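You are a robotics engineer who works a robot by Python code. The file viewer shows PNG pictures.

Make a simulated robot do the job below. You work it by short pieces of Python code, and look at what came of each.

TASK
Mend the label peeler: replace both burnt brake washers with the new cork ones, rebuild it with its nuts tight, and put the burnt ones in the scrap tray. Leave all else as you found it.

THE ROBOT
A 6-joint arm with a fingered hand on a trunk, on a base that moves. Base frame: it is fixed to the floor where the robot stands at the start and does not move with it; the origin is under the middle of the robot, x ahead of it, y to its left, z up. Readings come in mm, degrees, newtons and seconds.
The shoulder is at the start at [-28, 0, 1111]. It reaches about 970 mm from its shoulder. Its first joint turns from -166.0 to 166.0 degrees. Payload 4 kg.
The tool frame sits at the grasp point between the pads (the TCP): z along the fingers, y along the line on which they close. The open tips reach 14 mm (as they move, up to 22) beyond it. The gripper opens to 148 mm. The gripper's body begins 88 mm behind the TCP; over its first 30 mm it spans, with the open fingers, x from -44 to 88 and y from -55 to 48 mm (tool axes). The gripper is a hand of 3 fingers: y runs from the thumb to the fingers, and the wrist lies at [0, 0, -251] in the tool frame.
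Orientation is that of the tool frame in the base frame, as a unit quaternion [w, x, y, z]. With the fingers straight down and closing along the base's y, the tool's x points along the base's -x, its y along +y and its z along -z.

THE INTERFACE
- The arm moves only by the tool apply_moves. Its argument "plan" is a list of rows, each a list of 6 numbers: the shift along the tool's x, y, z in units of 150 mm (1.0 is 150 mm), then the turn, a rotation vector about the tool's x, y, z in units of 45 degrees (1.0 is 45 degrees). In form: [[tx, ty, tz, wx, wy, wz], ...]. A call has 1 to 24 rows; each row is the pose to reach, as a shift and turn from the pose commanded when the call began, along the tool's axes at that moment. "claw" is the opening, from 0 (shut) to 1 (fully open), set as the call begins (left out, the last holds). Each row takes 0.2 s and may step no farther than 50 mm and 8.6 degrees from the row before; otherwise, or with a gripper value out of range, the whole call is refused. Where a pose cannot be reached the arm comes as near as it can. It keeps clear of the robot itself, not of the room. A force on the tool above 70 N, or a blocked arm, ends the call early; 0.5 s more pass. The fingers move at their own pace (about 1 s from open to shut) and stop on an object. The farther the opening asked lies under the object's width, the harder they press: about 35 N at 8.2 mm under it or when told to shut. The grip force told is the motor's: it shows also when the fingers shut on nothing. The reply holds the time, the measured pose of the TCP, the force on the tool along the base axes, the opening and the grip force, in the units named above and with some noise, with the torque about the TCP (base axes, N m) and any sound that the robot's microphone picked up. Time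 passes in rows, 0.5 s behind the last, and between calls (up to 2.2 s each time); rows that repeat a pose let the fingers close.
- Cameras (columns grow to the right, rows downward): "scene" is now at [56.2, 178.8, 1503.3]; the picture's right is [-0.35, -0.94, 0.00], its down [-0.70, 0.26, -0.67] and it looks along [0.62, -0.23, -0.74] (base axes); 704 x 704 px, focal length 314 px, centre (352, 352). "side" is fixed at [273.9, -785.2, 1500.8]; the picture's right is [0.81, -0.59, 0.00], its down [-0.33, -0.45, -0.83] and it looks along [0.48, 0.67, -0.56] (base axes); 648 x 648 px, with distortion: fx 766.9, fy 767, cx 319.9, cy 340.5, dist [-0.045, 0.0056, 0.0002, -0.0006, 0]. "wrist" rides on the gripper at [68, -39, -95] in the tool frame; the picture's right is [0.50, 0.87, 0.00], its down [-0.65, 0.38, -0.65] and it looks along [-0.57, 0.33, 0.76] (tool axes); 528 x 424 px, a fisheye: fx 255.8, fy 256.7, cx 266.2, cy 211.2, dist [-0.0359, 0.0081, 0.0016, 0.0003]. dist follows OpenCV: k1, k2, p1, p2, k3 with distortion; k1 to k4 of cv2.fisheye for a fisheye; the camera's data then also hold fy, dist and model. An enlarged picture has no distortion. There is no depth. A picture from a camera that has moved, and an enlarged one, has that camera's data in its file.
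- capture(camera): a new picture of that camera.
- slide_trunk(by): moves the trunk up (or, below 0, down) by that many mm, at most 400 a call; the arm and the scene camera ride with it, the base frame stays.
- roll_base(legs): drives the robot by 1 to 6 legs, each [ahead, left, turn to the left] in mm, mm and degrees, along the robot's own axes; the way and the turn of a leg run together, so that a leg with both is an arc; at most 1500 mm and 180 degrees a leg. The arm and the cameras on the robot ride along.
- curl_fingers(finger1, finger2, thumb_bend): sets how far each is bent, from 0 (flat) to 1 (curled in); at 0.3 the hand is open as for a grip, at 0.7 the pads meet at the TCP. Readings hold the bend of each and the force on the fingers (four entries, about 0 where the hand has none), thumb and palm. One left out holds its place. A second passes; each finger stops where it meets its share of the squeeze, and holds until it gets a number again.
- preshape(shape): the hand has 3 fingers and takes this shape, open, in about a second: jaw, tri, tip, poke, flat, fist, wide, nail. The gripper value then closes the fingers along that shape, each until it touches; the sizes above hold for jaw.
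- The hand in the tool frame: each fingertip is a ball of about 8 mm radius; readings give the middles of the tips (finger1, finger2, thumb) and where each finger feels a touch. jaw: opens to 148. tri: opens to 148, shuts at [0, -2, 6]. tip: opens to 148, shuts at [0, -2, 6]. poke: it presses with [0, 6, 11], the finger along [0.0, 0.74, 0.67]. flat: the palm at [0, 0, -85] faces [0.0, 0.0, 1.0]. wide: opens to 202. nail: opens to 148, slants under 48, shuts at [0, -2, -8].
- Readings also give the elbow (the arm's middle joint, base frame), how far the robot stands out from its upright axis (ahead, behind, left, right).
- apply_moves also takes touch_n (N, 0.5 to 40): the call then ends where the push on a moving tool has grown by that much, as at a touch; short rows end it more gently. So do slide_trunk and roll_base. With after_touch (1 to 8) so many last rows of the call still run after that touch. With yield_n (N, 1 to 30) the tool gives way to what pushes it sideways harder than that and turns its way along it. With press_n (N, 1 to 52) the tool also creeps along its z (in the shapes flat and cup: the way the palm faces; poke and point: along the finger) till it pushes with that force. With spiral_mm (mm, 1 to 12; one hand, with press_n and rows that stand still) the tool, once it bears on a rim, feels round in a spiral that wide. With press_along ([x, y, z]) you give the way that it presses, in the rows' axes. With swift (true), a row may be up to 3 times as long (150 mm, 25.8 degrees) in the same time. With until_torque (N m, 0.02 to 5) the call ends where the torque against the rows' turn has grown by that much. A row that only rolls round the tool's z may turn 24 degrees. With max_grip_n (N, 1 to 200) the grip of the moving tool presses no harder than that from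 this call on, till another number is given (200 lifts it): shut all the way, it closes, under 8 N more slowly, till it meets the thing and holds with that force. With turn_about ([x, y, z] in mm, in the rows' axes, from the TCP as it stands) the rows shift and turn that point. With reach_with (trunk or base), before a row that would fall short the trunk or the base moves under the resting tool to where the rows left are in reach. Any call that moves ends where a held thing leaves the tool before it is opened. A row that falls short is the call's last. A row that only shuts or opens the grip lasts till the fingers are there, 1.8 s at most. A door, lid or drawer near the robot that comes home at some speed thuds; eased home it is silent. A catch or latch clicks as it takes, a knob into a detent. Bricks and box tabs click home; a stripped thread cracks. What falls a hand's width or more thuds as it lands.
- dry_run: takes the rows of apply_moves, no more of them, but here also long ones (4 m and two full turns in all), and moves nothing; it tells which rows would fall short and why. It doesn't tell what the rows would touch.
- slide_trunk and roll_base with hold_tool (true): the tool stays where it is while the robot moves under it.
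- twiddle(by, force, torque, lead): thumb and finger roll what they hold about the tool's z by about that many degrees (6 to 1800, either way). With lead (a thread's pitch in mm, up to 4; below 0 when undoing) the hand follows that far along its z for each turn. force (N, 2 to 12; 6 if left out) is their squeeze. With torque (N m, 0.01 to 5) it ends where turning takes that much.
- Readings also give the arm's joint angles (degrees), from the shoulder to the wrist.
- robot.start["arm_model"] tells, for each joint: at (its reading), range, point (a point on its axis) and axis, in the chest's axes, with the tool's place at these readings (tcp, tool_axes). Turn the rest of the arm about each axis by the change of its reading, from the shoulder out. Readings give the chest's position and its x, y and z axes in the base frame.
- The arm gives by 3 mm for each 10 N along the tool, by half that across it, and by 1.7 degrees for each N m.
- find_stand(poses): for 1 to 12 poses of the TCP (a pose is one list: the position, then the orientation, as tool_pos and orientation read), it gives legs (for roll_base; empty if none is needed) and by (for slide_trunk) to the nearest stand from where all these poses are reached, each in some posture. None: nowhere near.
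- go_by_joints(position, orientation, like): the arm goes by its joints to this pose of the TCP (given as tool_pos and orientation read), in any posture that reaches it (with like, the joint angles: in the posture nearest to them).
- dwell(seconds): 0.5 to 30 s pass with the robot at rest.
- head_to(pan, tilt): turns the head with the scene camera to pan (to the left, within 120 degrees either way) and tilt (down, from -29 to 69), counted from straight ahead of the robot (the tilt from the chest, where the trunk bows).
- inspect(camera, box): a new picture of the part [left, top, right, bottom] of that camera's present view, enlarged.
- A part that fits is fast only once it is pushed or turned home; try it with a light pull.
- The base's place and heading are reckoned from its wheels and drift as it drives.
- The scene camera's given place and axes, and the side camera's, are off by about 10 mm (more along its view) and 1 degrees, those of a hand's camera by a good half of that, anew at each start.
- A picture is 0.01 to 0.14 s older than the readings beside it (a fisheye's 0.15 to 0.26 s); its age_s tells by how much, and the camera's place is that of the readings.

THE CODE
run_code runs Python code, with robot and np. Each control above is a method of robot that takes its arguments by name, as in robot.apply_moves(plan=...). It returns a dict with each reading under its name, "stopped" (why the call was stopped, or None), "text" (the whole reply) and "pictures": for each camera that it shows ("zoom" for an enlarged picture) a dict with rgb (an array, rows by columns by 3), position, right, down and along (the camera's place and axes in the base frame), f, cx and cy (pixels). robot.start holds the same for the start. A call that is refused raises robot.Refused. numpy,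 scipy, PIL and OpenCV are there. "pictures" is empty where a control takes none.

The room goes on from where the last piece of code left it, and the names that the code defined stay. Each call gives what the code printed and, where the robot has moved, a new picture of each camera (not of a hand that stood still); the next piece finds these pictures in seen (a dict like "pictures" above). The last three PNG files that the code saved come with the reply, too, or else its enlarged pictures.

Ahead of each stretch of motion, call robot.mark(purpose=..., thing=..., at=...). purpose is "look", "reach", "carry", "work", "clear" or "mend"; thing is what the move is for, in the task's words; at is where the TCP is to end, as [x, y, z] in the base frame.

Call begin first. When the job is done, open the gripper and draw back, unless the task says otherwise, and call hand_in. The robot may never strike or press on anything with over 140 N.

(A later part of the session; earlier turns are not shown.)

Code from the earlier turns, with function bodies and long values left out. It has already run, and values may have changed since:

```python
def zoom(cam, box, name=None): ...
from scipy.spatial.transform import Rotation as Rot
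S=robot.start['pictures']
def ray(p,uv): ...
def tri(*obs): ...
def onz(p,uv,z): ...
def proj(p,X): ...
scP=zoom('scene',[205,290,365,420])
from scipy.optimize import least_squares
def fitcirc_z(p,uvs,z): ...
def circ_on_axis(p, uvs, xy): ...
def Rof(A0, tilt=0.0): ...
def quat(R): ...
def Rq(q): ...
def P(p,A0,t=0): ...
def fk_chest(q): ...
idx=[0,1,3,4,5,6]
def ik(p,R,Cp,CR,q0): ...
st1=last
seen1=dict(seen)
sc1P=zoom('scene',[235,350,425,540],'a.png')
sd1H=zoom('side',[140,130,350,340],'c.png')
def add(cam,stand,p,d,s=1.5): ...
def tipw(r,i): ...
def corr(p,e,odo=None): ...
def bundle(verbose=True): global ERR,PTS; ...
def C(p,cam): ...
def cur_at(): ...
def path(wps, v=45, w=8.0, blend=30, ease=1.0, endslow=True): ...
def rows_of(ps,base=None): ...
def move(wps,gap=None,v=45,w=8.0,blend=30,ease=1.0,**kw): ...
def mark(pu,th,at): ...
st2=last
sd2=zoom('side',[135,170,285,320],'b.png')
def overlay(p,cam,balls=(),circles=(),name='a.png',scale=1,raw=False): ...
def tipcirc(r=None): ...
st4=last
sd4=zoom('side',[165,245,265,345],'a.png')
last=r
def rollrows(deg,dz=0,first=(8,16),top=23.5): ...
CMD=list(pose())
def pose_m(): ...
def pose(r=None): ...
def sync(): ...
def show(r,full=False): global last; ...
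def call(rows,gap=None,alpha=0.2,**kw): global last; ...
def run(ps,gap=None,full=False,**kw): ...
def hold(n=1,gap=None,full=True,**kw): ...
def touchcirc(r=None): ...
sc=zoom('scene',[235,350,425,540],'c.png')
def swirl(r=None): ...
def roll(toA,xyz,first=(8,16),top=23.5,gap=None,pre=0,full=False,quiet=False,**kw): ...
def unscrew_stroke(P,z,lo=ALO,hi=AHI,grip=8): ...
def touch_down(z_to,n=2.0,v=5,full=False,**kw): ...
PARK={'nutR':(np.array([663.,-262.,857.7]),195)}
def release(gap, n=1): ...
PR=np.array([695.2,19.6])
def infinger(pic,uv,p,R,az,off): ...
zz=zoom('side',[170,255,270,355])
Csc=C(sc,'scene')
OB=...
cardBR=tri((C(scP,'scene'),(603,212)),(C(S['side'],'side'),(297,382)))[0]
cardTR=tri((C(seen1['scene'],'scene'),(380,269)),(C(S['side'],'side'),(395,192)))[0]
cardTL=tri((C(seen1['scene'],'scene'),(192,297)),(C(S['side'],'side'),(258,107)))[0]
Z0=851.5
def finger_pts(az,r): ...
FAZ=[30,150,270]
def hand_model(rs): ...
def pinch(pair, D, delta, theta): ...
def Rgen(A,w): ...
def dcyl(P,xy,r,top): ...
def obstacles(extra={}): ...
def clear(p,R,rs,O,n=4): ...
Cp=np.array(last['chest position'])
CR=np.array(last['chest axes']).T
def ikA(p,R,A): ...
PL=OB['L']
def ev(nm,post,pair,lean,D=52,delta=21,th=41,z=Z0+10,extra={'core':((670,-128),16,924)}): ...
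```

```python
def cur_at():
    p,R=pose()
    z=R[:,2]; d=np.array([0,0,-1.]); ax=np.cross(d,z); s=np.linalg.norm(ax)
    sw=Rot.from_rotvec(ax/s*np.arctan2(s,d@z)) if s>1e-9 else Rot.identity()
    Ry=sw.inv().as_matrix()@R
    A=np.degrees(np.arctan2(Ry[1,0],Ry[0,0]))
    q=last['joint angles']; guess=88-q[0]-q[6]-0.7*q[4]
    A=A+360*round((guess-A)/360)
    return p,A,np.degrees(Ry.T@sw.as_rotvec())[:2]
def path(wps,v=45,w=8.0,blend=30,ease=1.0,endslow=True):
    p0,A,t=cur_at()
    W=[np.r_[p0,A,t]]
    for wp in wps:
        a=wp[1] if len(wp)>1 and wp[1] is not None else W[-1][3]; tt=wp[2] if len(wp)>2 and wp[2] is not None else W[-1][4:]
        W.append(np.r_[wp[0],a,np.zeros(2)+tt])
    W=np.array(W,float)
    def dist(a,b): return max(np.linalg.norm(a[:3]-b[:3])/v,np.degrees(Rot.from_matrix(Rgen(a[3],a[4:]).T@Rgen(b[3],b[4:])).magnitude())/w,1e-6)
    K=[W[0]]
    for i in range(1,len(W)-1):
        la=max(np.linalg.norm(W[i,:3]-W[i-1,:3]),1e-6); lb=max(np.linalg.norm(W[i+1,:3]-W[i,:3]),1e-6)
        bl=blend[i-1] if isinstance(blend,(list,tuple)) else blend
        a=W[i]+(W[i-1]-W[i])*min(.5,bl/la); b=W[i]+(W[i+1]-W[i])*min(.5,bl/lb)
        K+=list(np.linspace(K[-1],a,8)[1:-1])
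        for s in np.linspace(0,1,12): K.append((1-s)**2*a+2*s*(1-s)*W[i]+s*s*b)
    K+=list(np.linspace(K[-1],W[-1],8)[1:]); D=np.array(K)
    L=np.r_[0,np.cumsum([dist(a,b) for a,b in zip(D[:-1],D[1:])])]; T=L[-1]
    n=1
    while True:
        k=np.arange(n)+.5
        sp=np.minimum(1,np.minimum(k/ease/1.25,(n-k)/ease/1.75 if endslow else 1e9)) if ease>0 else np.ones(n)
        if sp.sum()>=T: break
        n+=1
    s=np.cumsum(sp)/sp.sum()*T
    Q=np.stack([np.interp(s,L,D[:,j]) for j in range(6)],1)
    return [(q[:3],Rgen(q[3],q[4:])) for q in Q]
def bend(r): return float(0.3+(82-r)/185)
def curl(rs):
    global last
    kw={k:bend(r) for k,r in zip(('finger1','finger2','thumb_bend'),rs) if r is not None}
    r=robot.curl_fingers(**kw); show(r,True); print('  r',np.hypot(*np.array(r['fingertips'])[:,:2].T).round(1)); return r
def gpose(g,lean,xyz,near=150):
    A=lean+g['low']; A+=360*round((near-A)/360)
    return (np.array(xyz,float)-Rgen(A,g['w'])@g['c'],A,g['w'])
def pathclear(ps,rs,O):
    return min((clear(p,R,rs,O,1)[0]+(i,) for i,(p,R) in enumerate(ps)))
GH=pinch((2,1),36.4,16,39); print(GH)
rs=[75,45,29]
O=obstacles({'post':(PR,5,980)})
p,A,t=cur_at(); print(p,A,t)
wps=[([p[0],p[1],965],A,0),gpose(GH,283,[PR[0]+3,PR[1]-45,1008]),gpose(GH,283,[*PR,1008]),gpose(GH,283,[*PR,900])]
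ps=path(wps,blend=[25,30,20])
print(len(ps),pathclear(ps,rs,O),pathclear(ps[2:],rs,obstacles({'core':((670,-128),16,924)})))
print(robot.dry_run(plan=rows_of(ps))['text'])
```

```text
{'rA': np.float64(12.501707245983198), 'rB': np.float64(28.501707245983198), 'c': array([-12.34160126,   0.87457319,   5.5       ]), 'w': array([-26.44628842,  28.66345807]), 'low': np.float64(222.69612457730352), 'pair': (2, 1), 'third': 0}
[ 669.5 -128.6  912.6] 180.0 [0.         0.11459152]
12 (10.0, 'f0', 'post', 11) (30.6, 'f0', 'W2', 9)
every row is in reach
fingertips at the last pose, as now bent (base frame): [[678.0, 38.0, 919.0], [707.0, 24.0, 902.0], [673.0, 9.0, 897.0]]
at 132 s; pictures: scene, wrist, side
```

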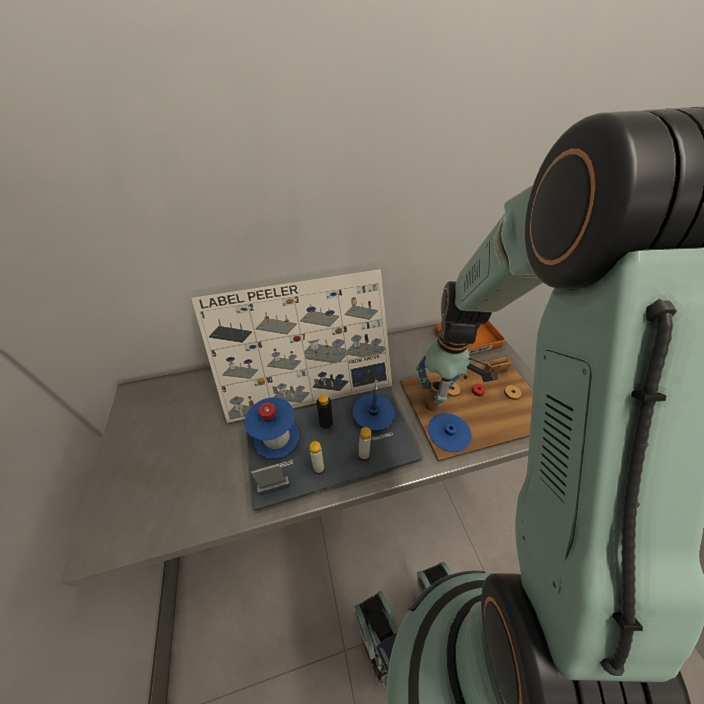

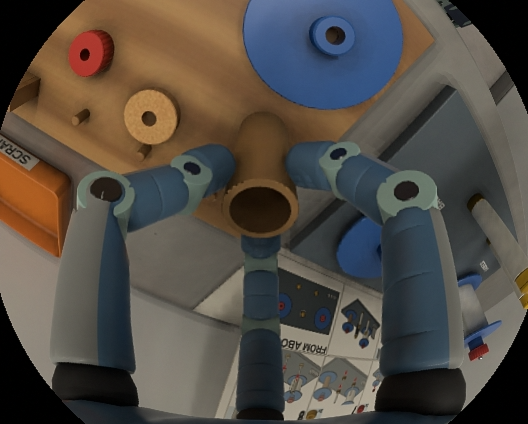

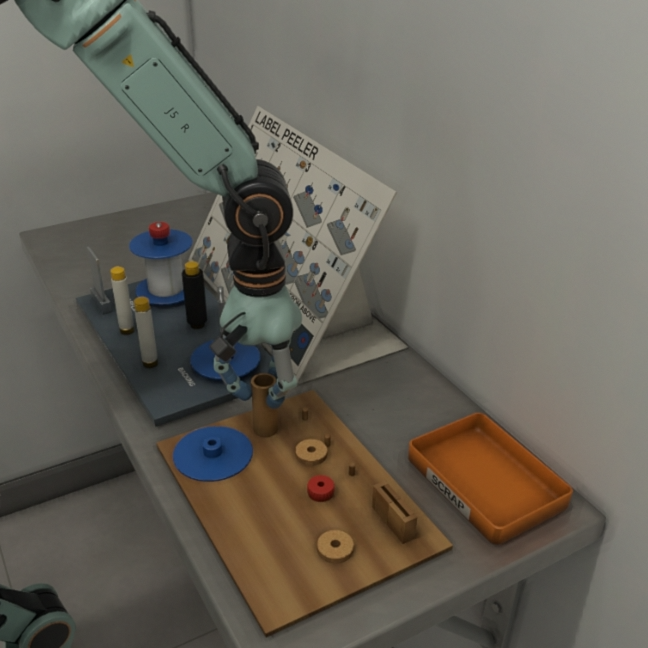

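```python
mark('clear','backing core',[670,-128,965])
release(56)
p,A,t=cur_at()
mark('reach','right lower flange',gpose(GH,283,[*PR,874])[0])
move([([p[0],p[1],965],A,0),gpose(GH,283,[PR[0]+3,PR[1]-45,1008]),gpose(GH,283,[*PR,1004])],blend=[25,30])
curl([75,40,24])
move([gpose(GH,283,[*PR,900])],v=30,touch_n=4) if False else move([gpose(GH,283,[*PR,900])],v=28,full=True)
zoom('side',[150,260,300,410],'a.png'); zoom('scene',[320,340,440,460],'b.png');
```

```text
t 135.3 stop None pos [686.0, 19.2, 1013.5] cmd [ 685.8   20.3 1013.6] F [-0.8, -0.1, 0.1] T [-0.01, 0.03, 0.01] gap 57.4 ff [0.0, 0.0, 0.0, 0.1] j7 -96.0
t 136.5 stop None pos [686.1, 19.0, 1013.4] cmd [ 685.8   20.3 1013.6] F [0.0, -0.1, 0.7] T [0.0, -0.03, -0.05] gap 56.8 ff [0.0, 0.1, 0.1, 0.0] j7 -96.0
  bend [0.44, 0.52, 0.62] tips [[48.9, 28.0, 6.7], [-35.3, 20.1, 6.3], [-0.1, -25.3, 5.6]] touch None q [21.0, 21.4, 0.0, 104.4, 35.8, 74.6, -96.0]
  r [56.3 40.6 25.3]
t 138.2 stop None pos [687.0, 21.1, 909.5] cmd [686.   20.7 909.6] F [-0.7, 0.5, 0.4] T [0.01, 0.04, -0.02] gap 74.2 ff [0.1, 0.1, 0.0, 0.0] j7 -104.0
  bend [0.34, 0.52, 0.62] tips [[63.8, 36.6, 7.0], [-35.3, 20.1, 6.3], [-0.1, -25.3, 5.6]] touch None q [20.3, 32.5, 0.0, 106.3, 39.1, 64.0, -104.0]
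at 138 s; pictures: scene, wrist, side, a.png, b.png
```

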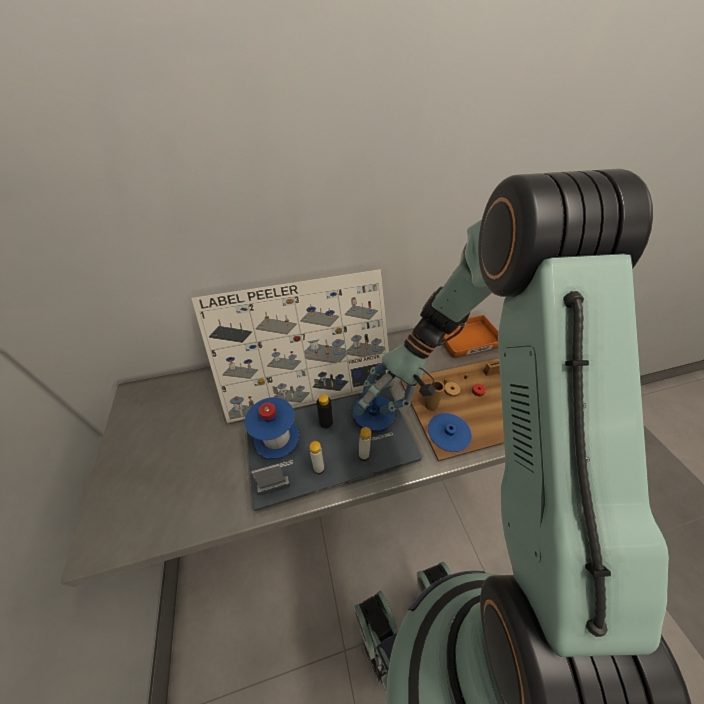

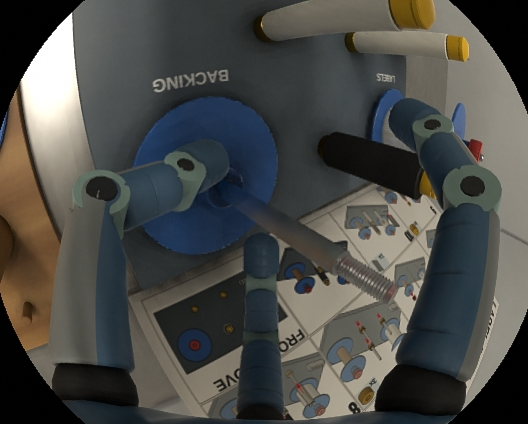

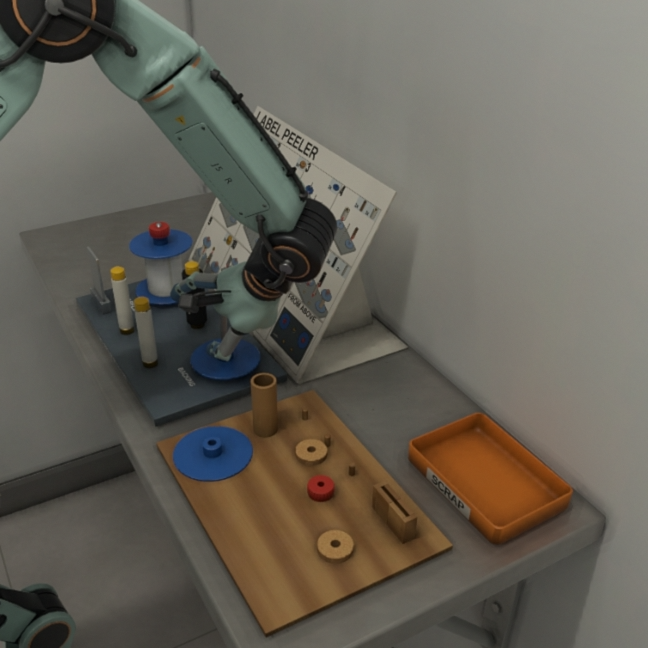

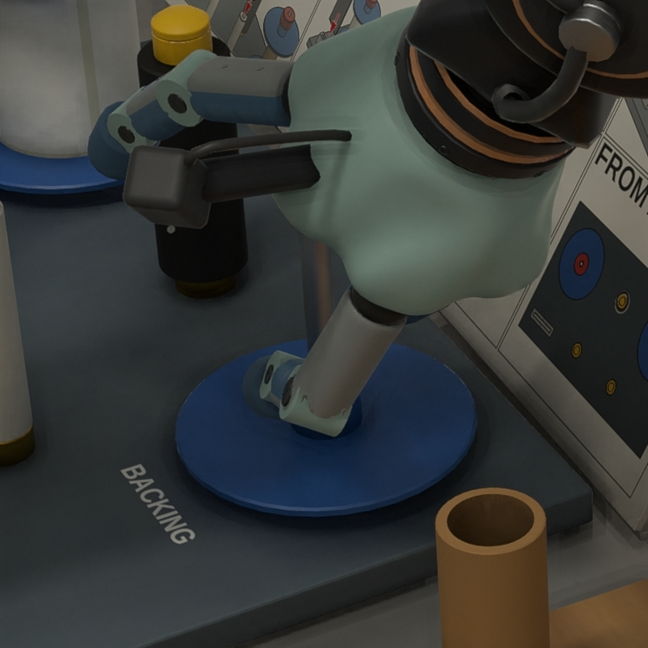

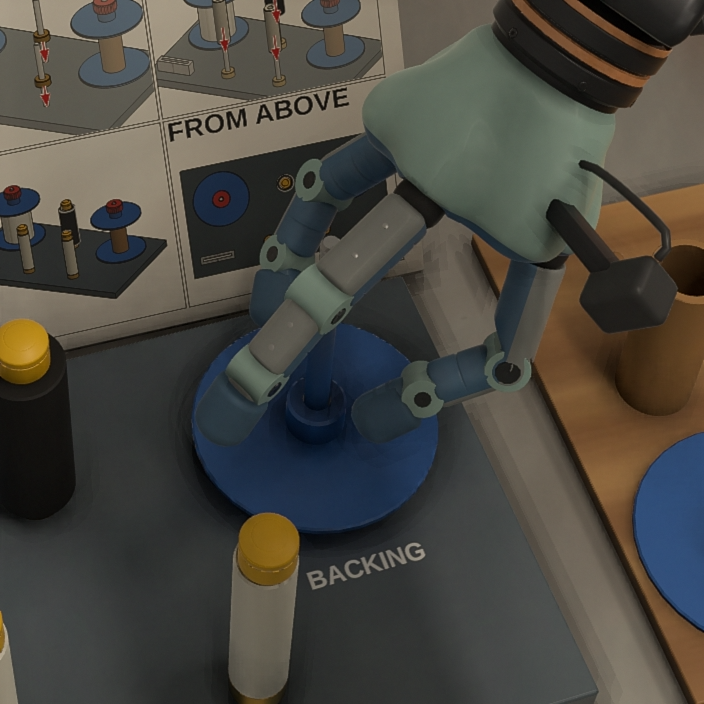

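```python
def pinchpt(g,r=None):
    p,R=pose(r); return (p+R@g['c']).round(1)
r=run(path([gpose(GH,283,[*PR,868])],v=5,ease=0),touch_n=2.0,full=True); print(pinchpt(GH))
print([ (np.array(last['tool_pos'])+Rq(last['orientation'])@np.array(t)).round(1) for t in (last.get('touch') or []) if t is not None],[tipw(last,i).round(1) for i in range(3)])
zoom('wrist',[130,90,430,330],'a.png'); zoom('scene',[340,360,420,440],'b.png');
```

```text
t 140.0 stop stopped in row 7: the force on the tool changed by as much as was asked; the commanded pose now lies on the row's line, as far along as the tool got pos [686.4, 20.0, 888.9] cmd [686.4  20.  888.9] F [0.1, 0.4, 2.0] T [-0.04, 0.03, -0.01] gap 77.2 ff [0.0, 0.1, 1.9, 0.1] j7 -105.7
  bend [0.33, 0.52, 0.6] tips [[65.1, 37.7, 6.0], [-35.5, 20.3, 6.2], [-0.1, -26.3, 6.3]] touch [None, None, [-4.8, -27.5, 15.0]] q [20.2, 34.9, 0.0, 106.4, 40.0, 61.9, -105.7]
[696.   19.  879.4]
[array([671.8,   8.7, 863.1])] [array([656.5,  75.6, 930.3]), array([725.8,  23.2, 876.6]), array([670. ,   6. , 872.6])]
at 140 s; pictures: scene, wrist, side, a.png, b.png
```

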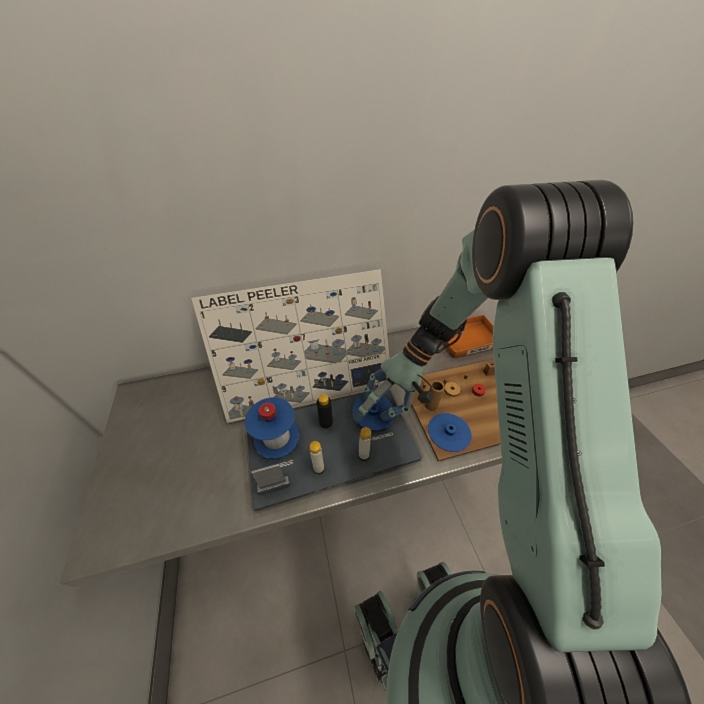

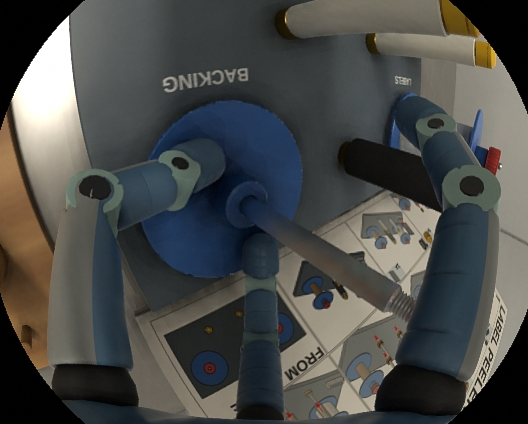

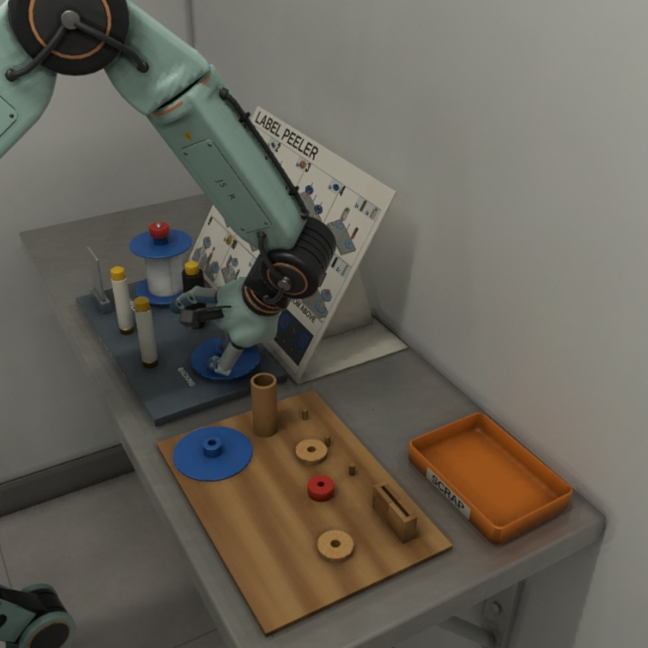

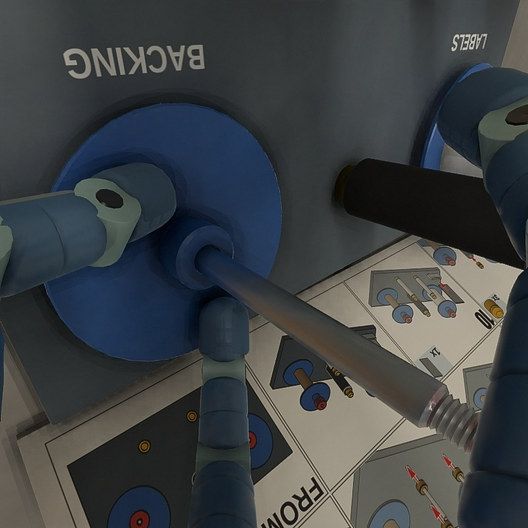

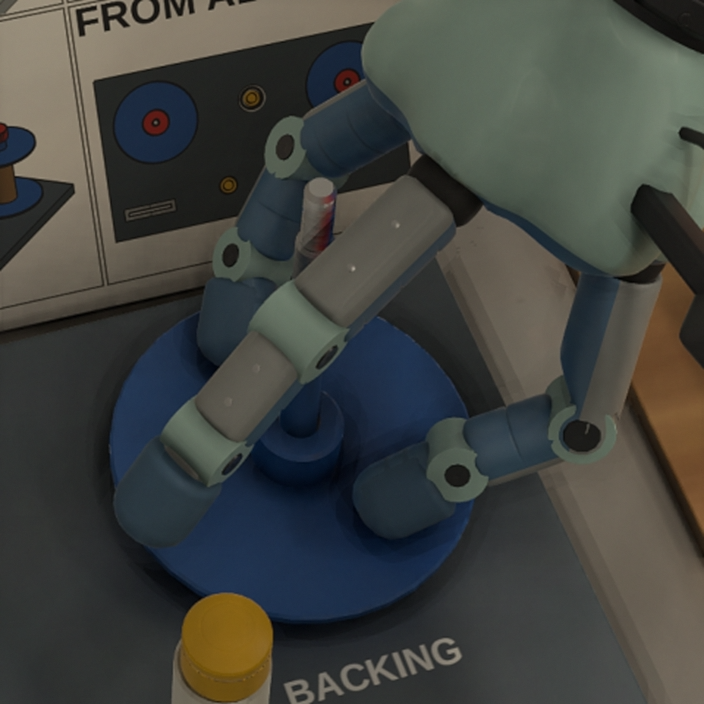

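```python
wz=zoom('wrist',[170,120,320,290])
overlay(wz,'wrist',[(tipw(last,i),8) for i in (1,2)],[((*PR,877.5-2.7),12),((*PR,863-2.7),50)],name='a.png')
sz=zoom('scene',[340,360,420,440])
overlay(sz,'scene',[(tipw(last,i),8) for i in (0,1,2)],[((*PR,877.5-2.7),12),((*PR,863-2.7),50),((*PR,977),3)],name='b.png')
```

```text
at 140 s; pictures: a.png, b.png
```

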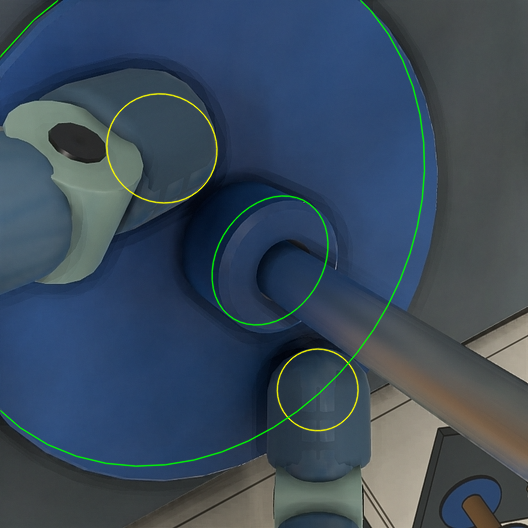

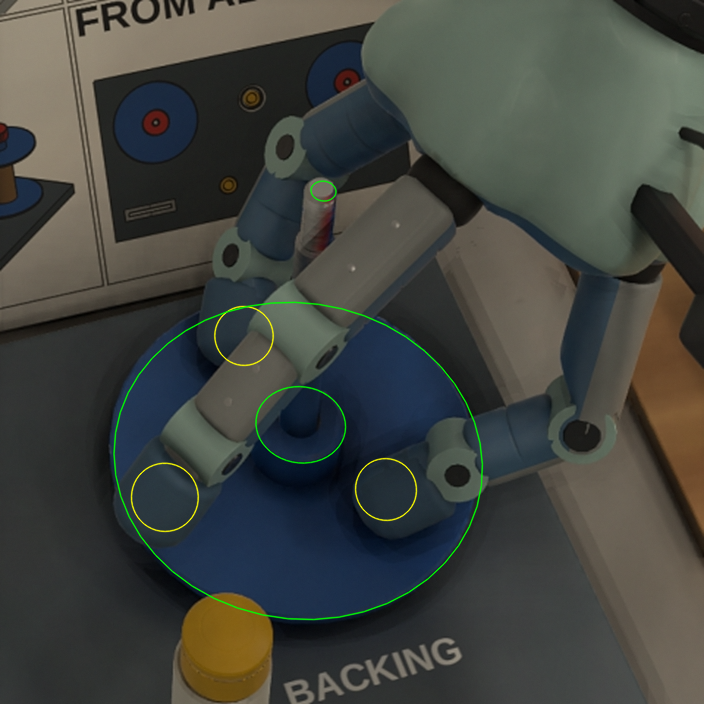

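```python
def touches(r=None):
    r=r or last; p,R=pose(r)
    return [None if t is None else (p+R@np.array(t)).round(1).tolist() for t in (r.get('touch') or [])],[tipw(r,i).round(1).tolist() for i in range(3)]
curl([None,32,16])
r=run(path([gpose(GH,283,[*PR,870])],v=3,ease=0),touch_n=1.5,full=True); print(pinchpt(GH),touches())
curl([None,22,6]); print(touches())
zoom('wrist',[170,120,320,290],'a.png'); zoom('scene',[340,360,420,440],'b.png');
```

```text
t 141.1 stop None pos [686.2, 19.6, 888.9] cmd [686.4  20.  888.9] F [-0.3, 0.4, -0.1] T [0.0, -0.01, 0.01] gap 70.4 ff [0.0, 0.1, 0.0, 0.0] j7 -105.3
  bend [0.33, 0.56, 0.65] tips [[65.1, 37.7, 6.0], [-29.6, 16.5, 6.1], [0.8, -17.0, 6.1]] touch None q [20.2, 35.2, 0.0, 106.1, 39.7, 62.4, -105.3]
  r [75.2 33.9 17. ]
t 142.3 stop stopped in row 4: the force on the tool changed by as much as was asked; the commanded pose now lies on the row's line, as far along as the tool got pos [683.8, 20.5, 885.3] cmd [683.8  20.5 885.3] F [-0.3, -0.8, -0.1] T [0.01, 0.05, -0.02] gap 71.8 ff [0.0, 0.0, 0.8, 0.0] j7 -105.6
  bend [0.33, 0.56, 0.64] tips [[65.1, 37.7, 6.0], [-29.6, 16.5, 6.1], [-0.9, -17.8, 5.3]] touch [None, None, [-5.7, -19.2, 15.1]] q [20.2, 35.5, 0.0, 106.3, 39.9, 62.0, -105.6]
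[693.3  19.5 875.7] ([None, None, [674.6, 14.5, 862.7]], [[654.2, 76.0, 927.0], [716.1, 23.5, 873.8], [673.1, 11.3, 873.2]])
t 143.6 stop None pos [684.1, 20.2, 885.2] cmd [683.8  20.5 885.3] F [-2.8, -2.0, 0.8] T [-0.03, -0.02, 0.0] gap 65.8 ff [0.0, 4.8, 7.4, 0.0] j7 -105.6
  bend [0.33, 0.59, 0.7] tips [[65.1, 37.7, 6.0], [-25.2, 15.6, 7.2], [0.2, -7.9, 6.9]] touch [None, [-19.9, 10.8, 7.1], [-3.6, -4.1, 7.2]] q [20.2, 35.6, 0.0, 106.2, 39.9, 62.0, -105.6]
  r [75.2 29.6  7.9]
([None, [705.2, 23.9, 875.0], [683.4, 20.4, 876.2]], [[654.5, 75.7, 926.9], [712.3, 25.0, 874.5], [678.2, 19.2, 876.6]])
at 144 s; pictures: scene, wrist, side, a.png, b.png
```

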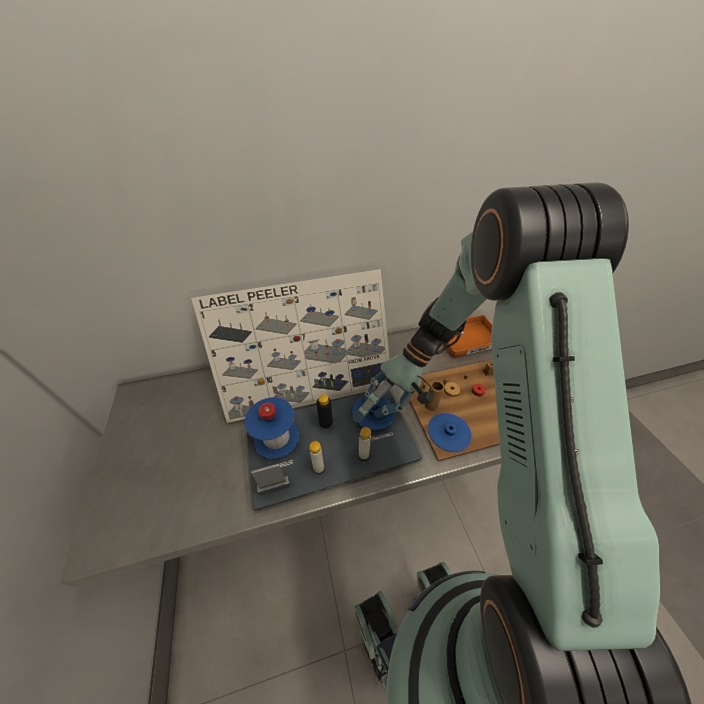

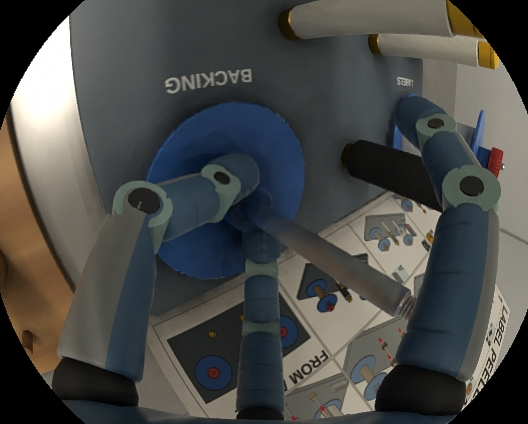

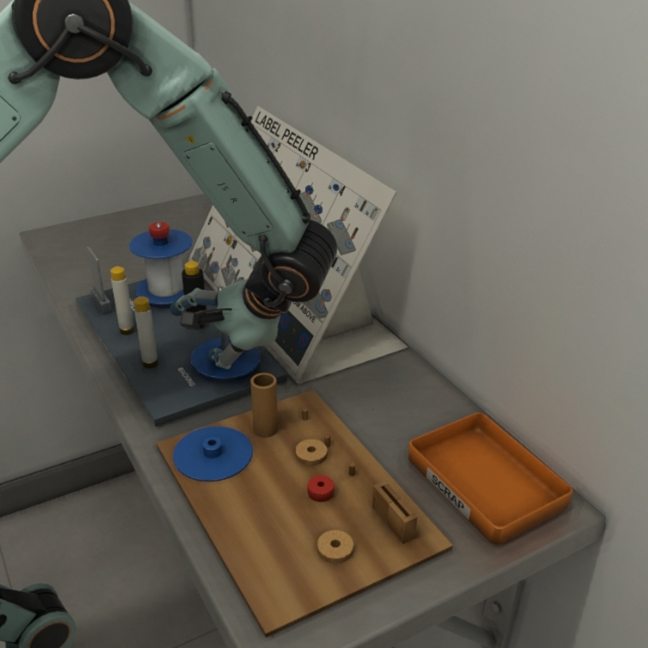

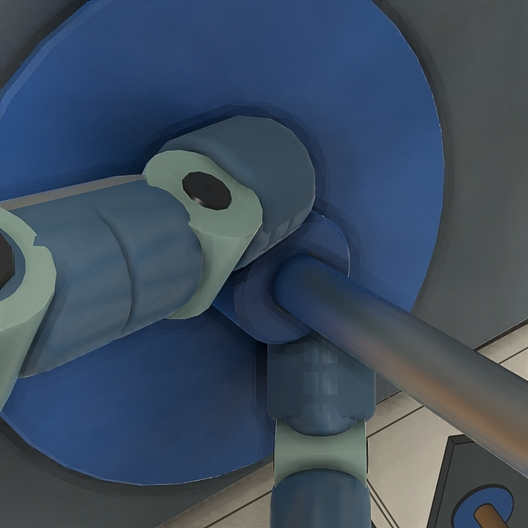

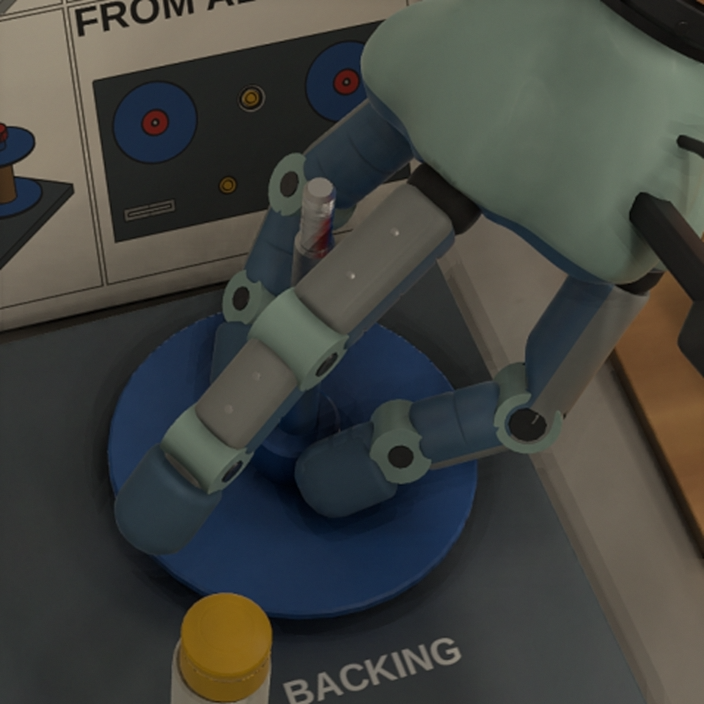

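```python
def call(rows,gap=None,alpha=0.15,**kw):
    global last
    if gap is not None: kw['claw']=float(np.clip(gap/147.8,0,1))
    p0,R0=pose()
    r=robot.apply_moves(plan=rows,**kw); last=r
    E=np.array([[0]*6]+list(rows),float); pm,Rm=pose_m()
    e=E[-1]
    online=bool(r['stopped']) and "row's line" in r['stopped']
    if online:
        D=np.concatenate([np.linspace(a,b,20) for a,b in zip(E[:-1],E[1:])])
        dp=np.linalg.norm(p0+D[:,:3]@R0.T*150-pm,axis=1)
        da=np.degrees((Rot.from_matrix(Rm.T@R0)*Rot.from_rotvec(np.radians(D[:,3:]*45))).magnitude())
        e=D[np.argmin(dp**2+da**2)]
    CMD[0]=p0+R0@e[:3]*150; CMD[1]=R0@Rot.from_rotvec(np.radians(e[3:]*45)).as_matrix()
    if (r['stopped'] and not online) or 'press_n' in kw or 'yield_n' in kw or np.linalg.norm(pm-CMD[0])>7: sync()
    elif np.linalg.norm(r['contact_force'])<2:
        CMD[0]=CMD[0]+alpha*(pm-CMD[0])
        CMD[1]=CMD[1]@Rot.from_rotvec(alpha*Rot.from_matrix(CMD[1].T@Rm).as_rotvec()).as_matrix()
    return r
CMD[0]=np.array([685.7,20.8,885.3]); CMD[1]=Rgen(*gpose(GH,283,[0,0,0])[1:])
mark('carry','right lower flange',gpose(GH,283,[579,-239,858])[0])
r=move([gpose(GH,283,[PR[0]-0.6,PR[1]-0.4,910])],v=14,full=True); print(touches())
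zoom('wrist',[130,90,430,330],'a.png'); zoom('side',[170,280,290,400],'b.png');
```

```text
t 144.8 stop None pos [683.8, 19.4, 917.3] cmd [685.1  20.2 919.6] F [-4.3, -1.6, -2.5] T [-0.01, 0.01, -0.08] gap 64.7 ff [0.0, 4.5, 7.9, 0.0] j7 -103.1
  bend [0.33, 0.58, 0.7] tips [[65.1, 37.7, 6.0], [-25.7, 13.3, 6.8], [-0.3, -6.2, 6.5]] touch [None, [-21.2, 9.5, 6.7], [-4.2, -4.3, 6.2]] q [20.3, 31.5, 0.0, 106.6, 38.6, 64.9, -103.1]
([None, [705.3, 21.4, 906.3], [683.7, 18.6, 908.7]], [[654.3, 75.0, 958.9], [711.1, 22.2, 905.8], [679.4, 19.1, 909.5]])
at 145 s; pictures: scene, wrist, side, a.png, b.png
```

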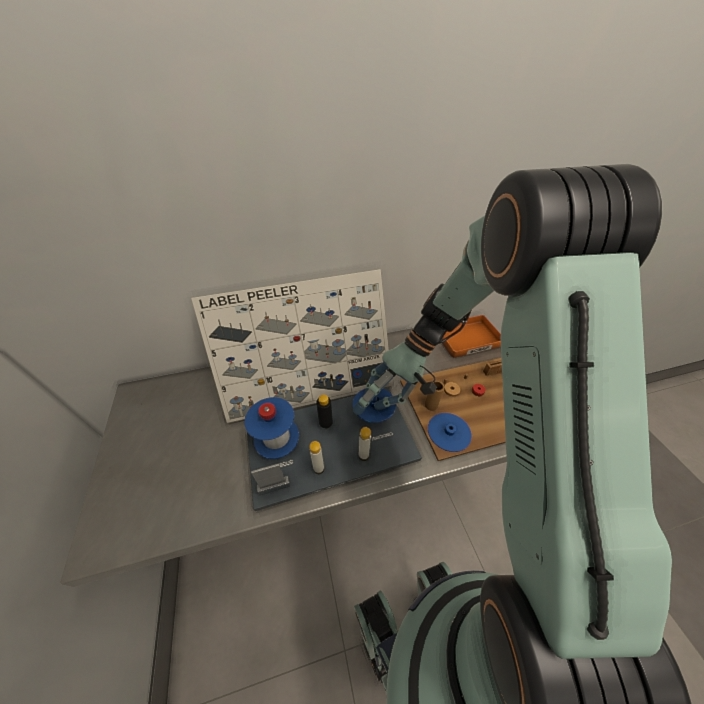

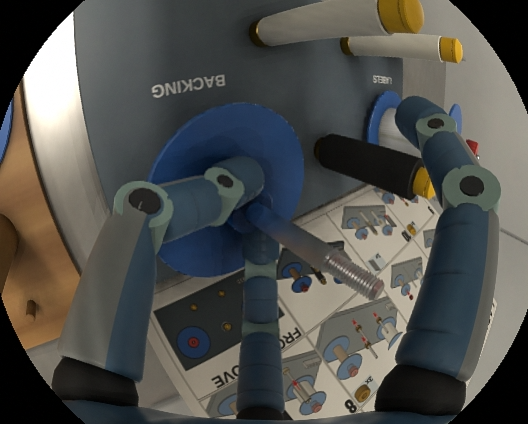

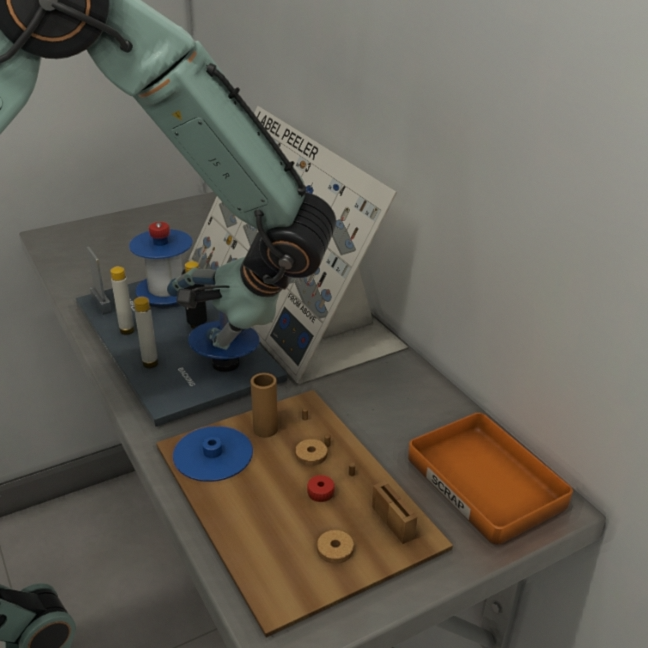

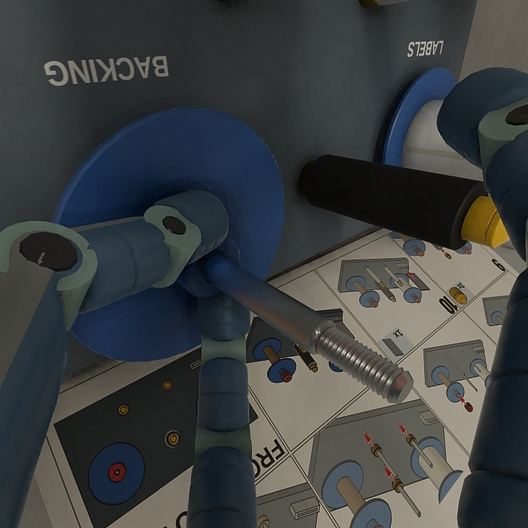

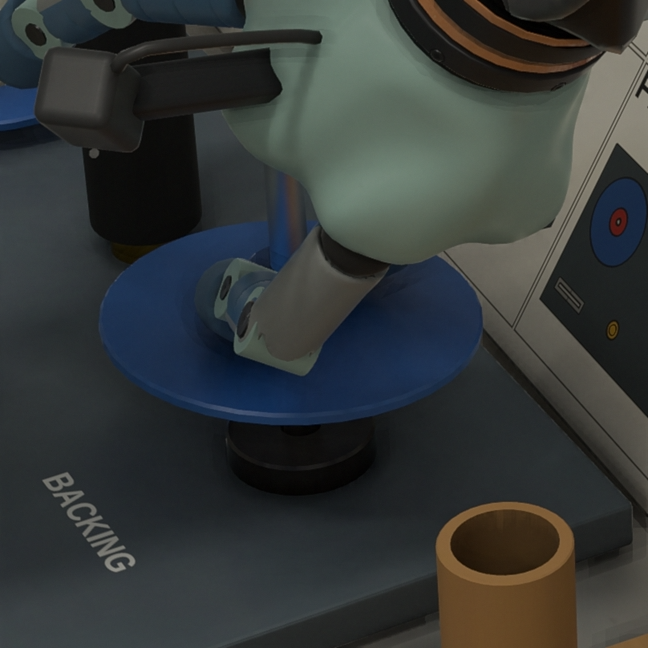

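```python
LF=np.array([578.,-243.])
r=move([gpose(GH,283,[PR[0]-2,PR[1]-1,935]),gpose(GH,283,[PR[0]-2,PR[1]-1,1004])],v=22,full=True,blend=10); print(touches())
if not r['stopped'] and min(r['finger forces'][1],r['finger forces'][4])>1.5:
    r=move([gpose(GH,283,[620,-150,1000]),gpose(GH,283,[*LF,945]),gpose(GH,283,[*LF,872])],blend=[60,35],v=36,full=True)
zoom('side',[170,400,350,580],'b.png');
```

```text
t 146.3 stop None pos [684.7, 19.1, 1012.5] cmd [ 683.9   19.5 1013.4] F [-0.5, -0.7, 0.8] T [-0.02, -0.01, 0.02] gap 62.7 ff [0.0, 5.9, 5.8, 0.0] j7 -95.9
  bend [0.33, 0.57, 0.72] tips [[65.1, 37.7, 6.0], [-28.2, 14.3, 8.2], [-0.8, -3.0, 3.1]] touch [None, [-22.5, 11.7, 7.5], [-4.1, 0.1, 4.7]] q [21.2, 21.6, 0.0, 104.3, 35.6, 74.9, -95.9]
([None, [708.4, 22.5, 1001.2], [687.3, 20.4, 1007.0]], [[655.2, 74.7, 1054.2], [714.3, 22.4, 999.1], [683.1, 18.6, 1008.4]])
t 149.1 stop None pos [568.7, -241.4, 880.7] cmd [ 568.5 -242.   881.6] F [-1.2, 1.2, -1.2] T [-0.02, 0.04, -0.02] gap 62.7 ff [0.0, 5.7, 5.6, 0.0] j7 -121.2
  bend [0.33, 0.57, 0.72] tips [[65.1, 37.7, 6.0], [-28.2, 14.3, 8.2], [-0.8, -3.0, 3.1]] touch [None, [-23.7, 12.3, 7.4], [-4.8, 0.1, 4.9]] q [51.1, 44.7, 0.0, 91.9, 21.7, 76.7, -121.2]
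at 149 s; pictures: scene, wrist, side, b.png
```

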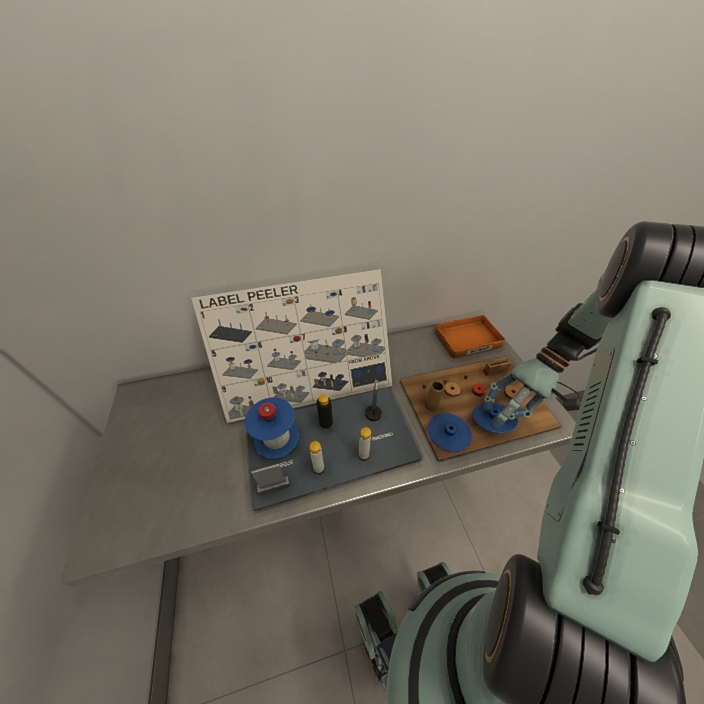

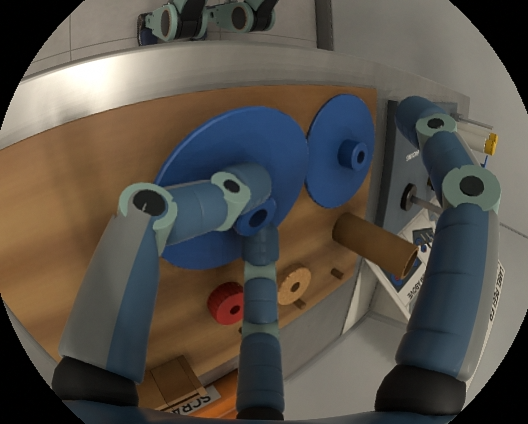

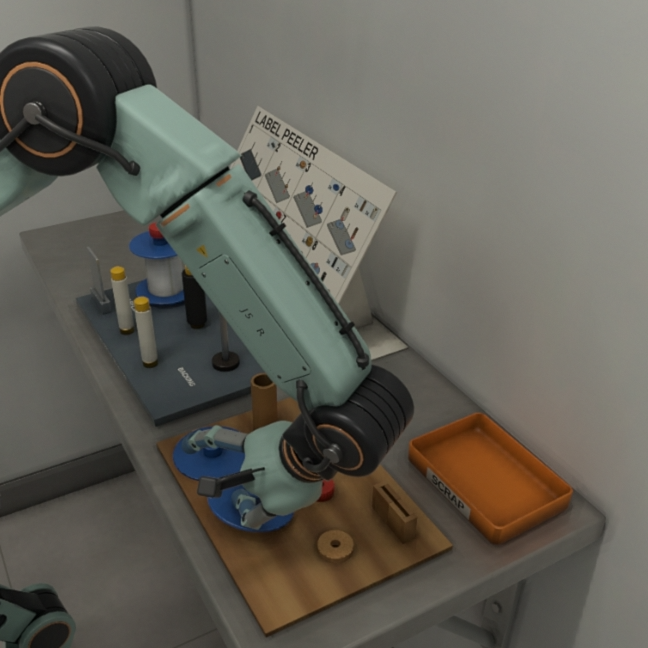

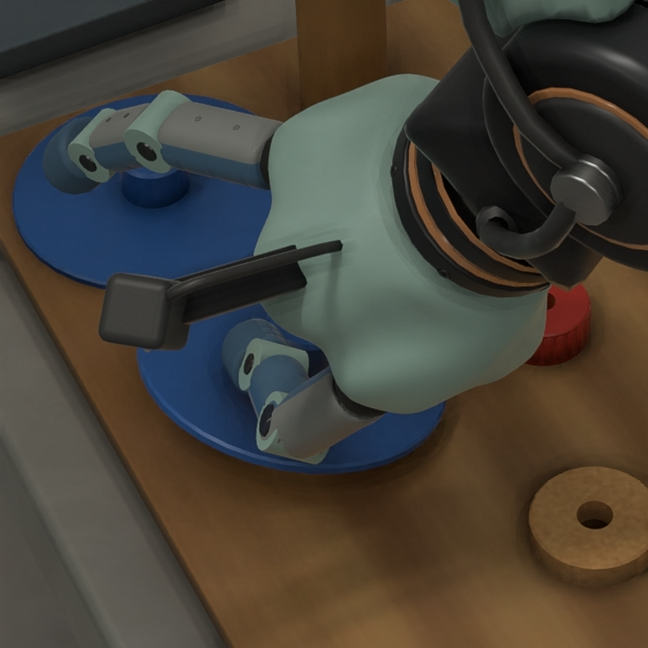

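```python
wz=zoom('wrist',[140,90,330,280],'a.png'); sz=zoom('scene',[460,375,550,450],'b.png')
```

```text
at 149 s; pictures: a.png, b.png
```

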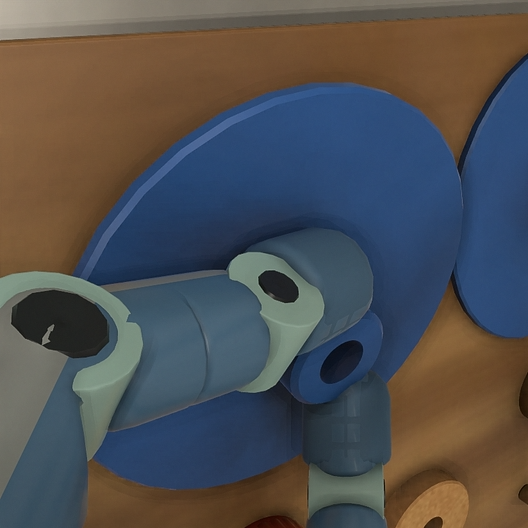

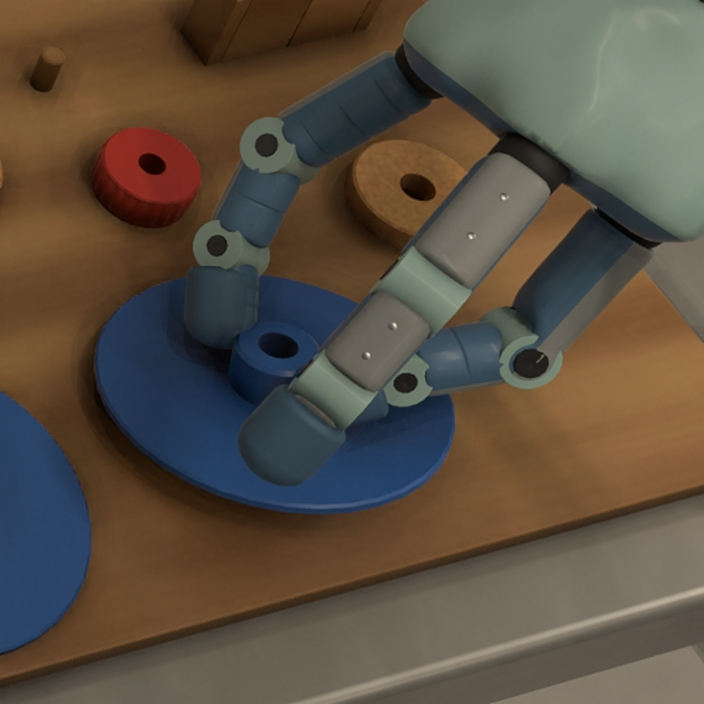

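```python
def fitdisc(obs,Rr,c0,n0=(0,0)):
    def f(x):
        n=np.r_[x[3:5],1.]; n/=np.linalg.norm(n); out=[]
        for p,uvs in obs:
            for uv in uvs:
                o,d=ray(p,uv); X=o+d*((x[:3]-o)@n)/(d@n); out.append(np.linalg.norm(X-x[:3])-Rr)
        return out
    s=least_squares(f,np.r_[c0,n0]); n=np.r_[s.x[3:5],1.]; n/=np.linalg.norm(n)
    return s.x[:3].round(1),n.round(3),round(np.degrees(np.arccos(n[2])),1),round(float(np.std(s.fun)),2)
ow=(C(wz,'wrist'),[(90,280),(140,200),(220,130),(330,90),(420,112),(461,190),(445,290),(395,372),(270,474),(190,489),(110,470)])
os_=(C(sz,'scene'),[(96,360),(130,300),(180,280),(300,281),(350,298),(454,420),(420,480),(320,505),(220,488),(130,425)])
print(fitdisc([ow],50,[580,-243,860]),fitdisc([os_],50,[580,-243,860]),fitdisc([ow,os_],50,[580,-243,860]))
```

```text
(array([ 579.8, -240.8,  860.1]), array([0.261, 0.024, 0.965]), np.float64(15.2), 0.44) (array([ 582.9, -248. ,  852.3]), array([0.276, 0.006, 0.961]), np.float64(16.0), 0.48) (array([ 579.8, -242. ,  860.7]), array([0.282, 0.005, 0.96 ]), np.float64(16.4), 0.67)
at 149 s; pictures: none, as the robot has not moved
```

```python
def state_of(p,R,near):
    z=R[:,2]; d=np.array([0,0,-1.]); ax=np.cross(d,z); s=np.linalg.norm(ax)
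    sw=Rot.from_rotvec(ax/s*np.arctan2(s,d@z)) if s>1e-9 else Rot.identity()
    Ry=sw.inv().as_matrix()@R; A=np.degrees(np.arctan2(Ry[1,0],Ry[0,0])); A+=360*round((near-A)/360)
    return (np.array(p),A,np.degrees(Ry.T@sw.as_rotvec())[:2])
def levelled(c,n,dz=0):
    p,R=pose(); ax=np.cross(n,[0,0,1.]); Q=Rot.from_rotvec(ax/np.linalg.norm(ax)*np.arccos(n[2])).as_matrix()
    return state_of(c+Q@(p-c)+[0,0,dz],Q@R,cur_at()[1])
wp=levelled(np.array([580,-242,862.]),np.array([0.275,0.01,0.961]),-8); print(wp)
move([wp],v=15,w=6)
r=touch_down(wp[0][2]-14,n=2,v=3,full=True); print(touches())
wz=zoom('wrist',[140,90,330,280],'a.png'); sz=zoom('scene',[460,375,550,450],'b.png')
```

```text
(array([ 563.54370717, -242.16113135,  869.67098058]), np.float64(151.25815053253103), array([-36.03665724,  14.26634025]))
t 150.6 stop None pos [563.3, -242.9, 869.9] cmd [ 563.5 -242.3  869.7] F [-0.7, 0.1, 0.5] T [0.0, 0.01, 0.0] gap 62.5 ff [0.0, 5.9, 5.9, 0.0] j7 -140.8
t 152.0 stop stopped in row 5: the force on the tool changed by as much as was asked; the commanded pose now lies on the row's line, as far along as the tool got pos [564.3, -242.7, 861.6] cmd [ 563.6 -242.3  861.6] F [0.4, 0.0, -1.2] T [0.0, -0.04, 0.01] gap 62.4 ff [0.0, 5.9, 5.8, 0.0] j7 -141.2
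  bend [0.33, 0.57, 0.73] tips [[65.1, 37.7, 6.0], [-28.3, 15.8, 7.8], [-0.3, -3.1, 3.6]] touch [None, [-23.2, 13.0, 7.0], [-5.1, 0.3, 3.5]] q [56.1, 44.2, 0.0, 99.3, 32.5, 68.7, -141.2]
([None, [591.3, -238.9, 858.3], [569.2, -242.4, 857.8]], [[524.5, -187.6, 894.3], [597.2, -238.6, 858.1], [563.4, -242.6, 856.9]])
at 152 s; pictures: scene, wrist, side, a.png, b.png
```

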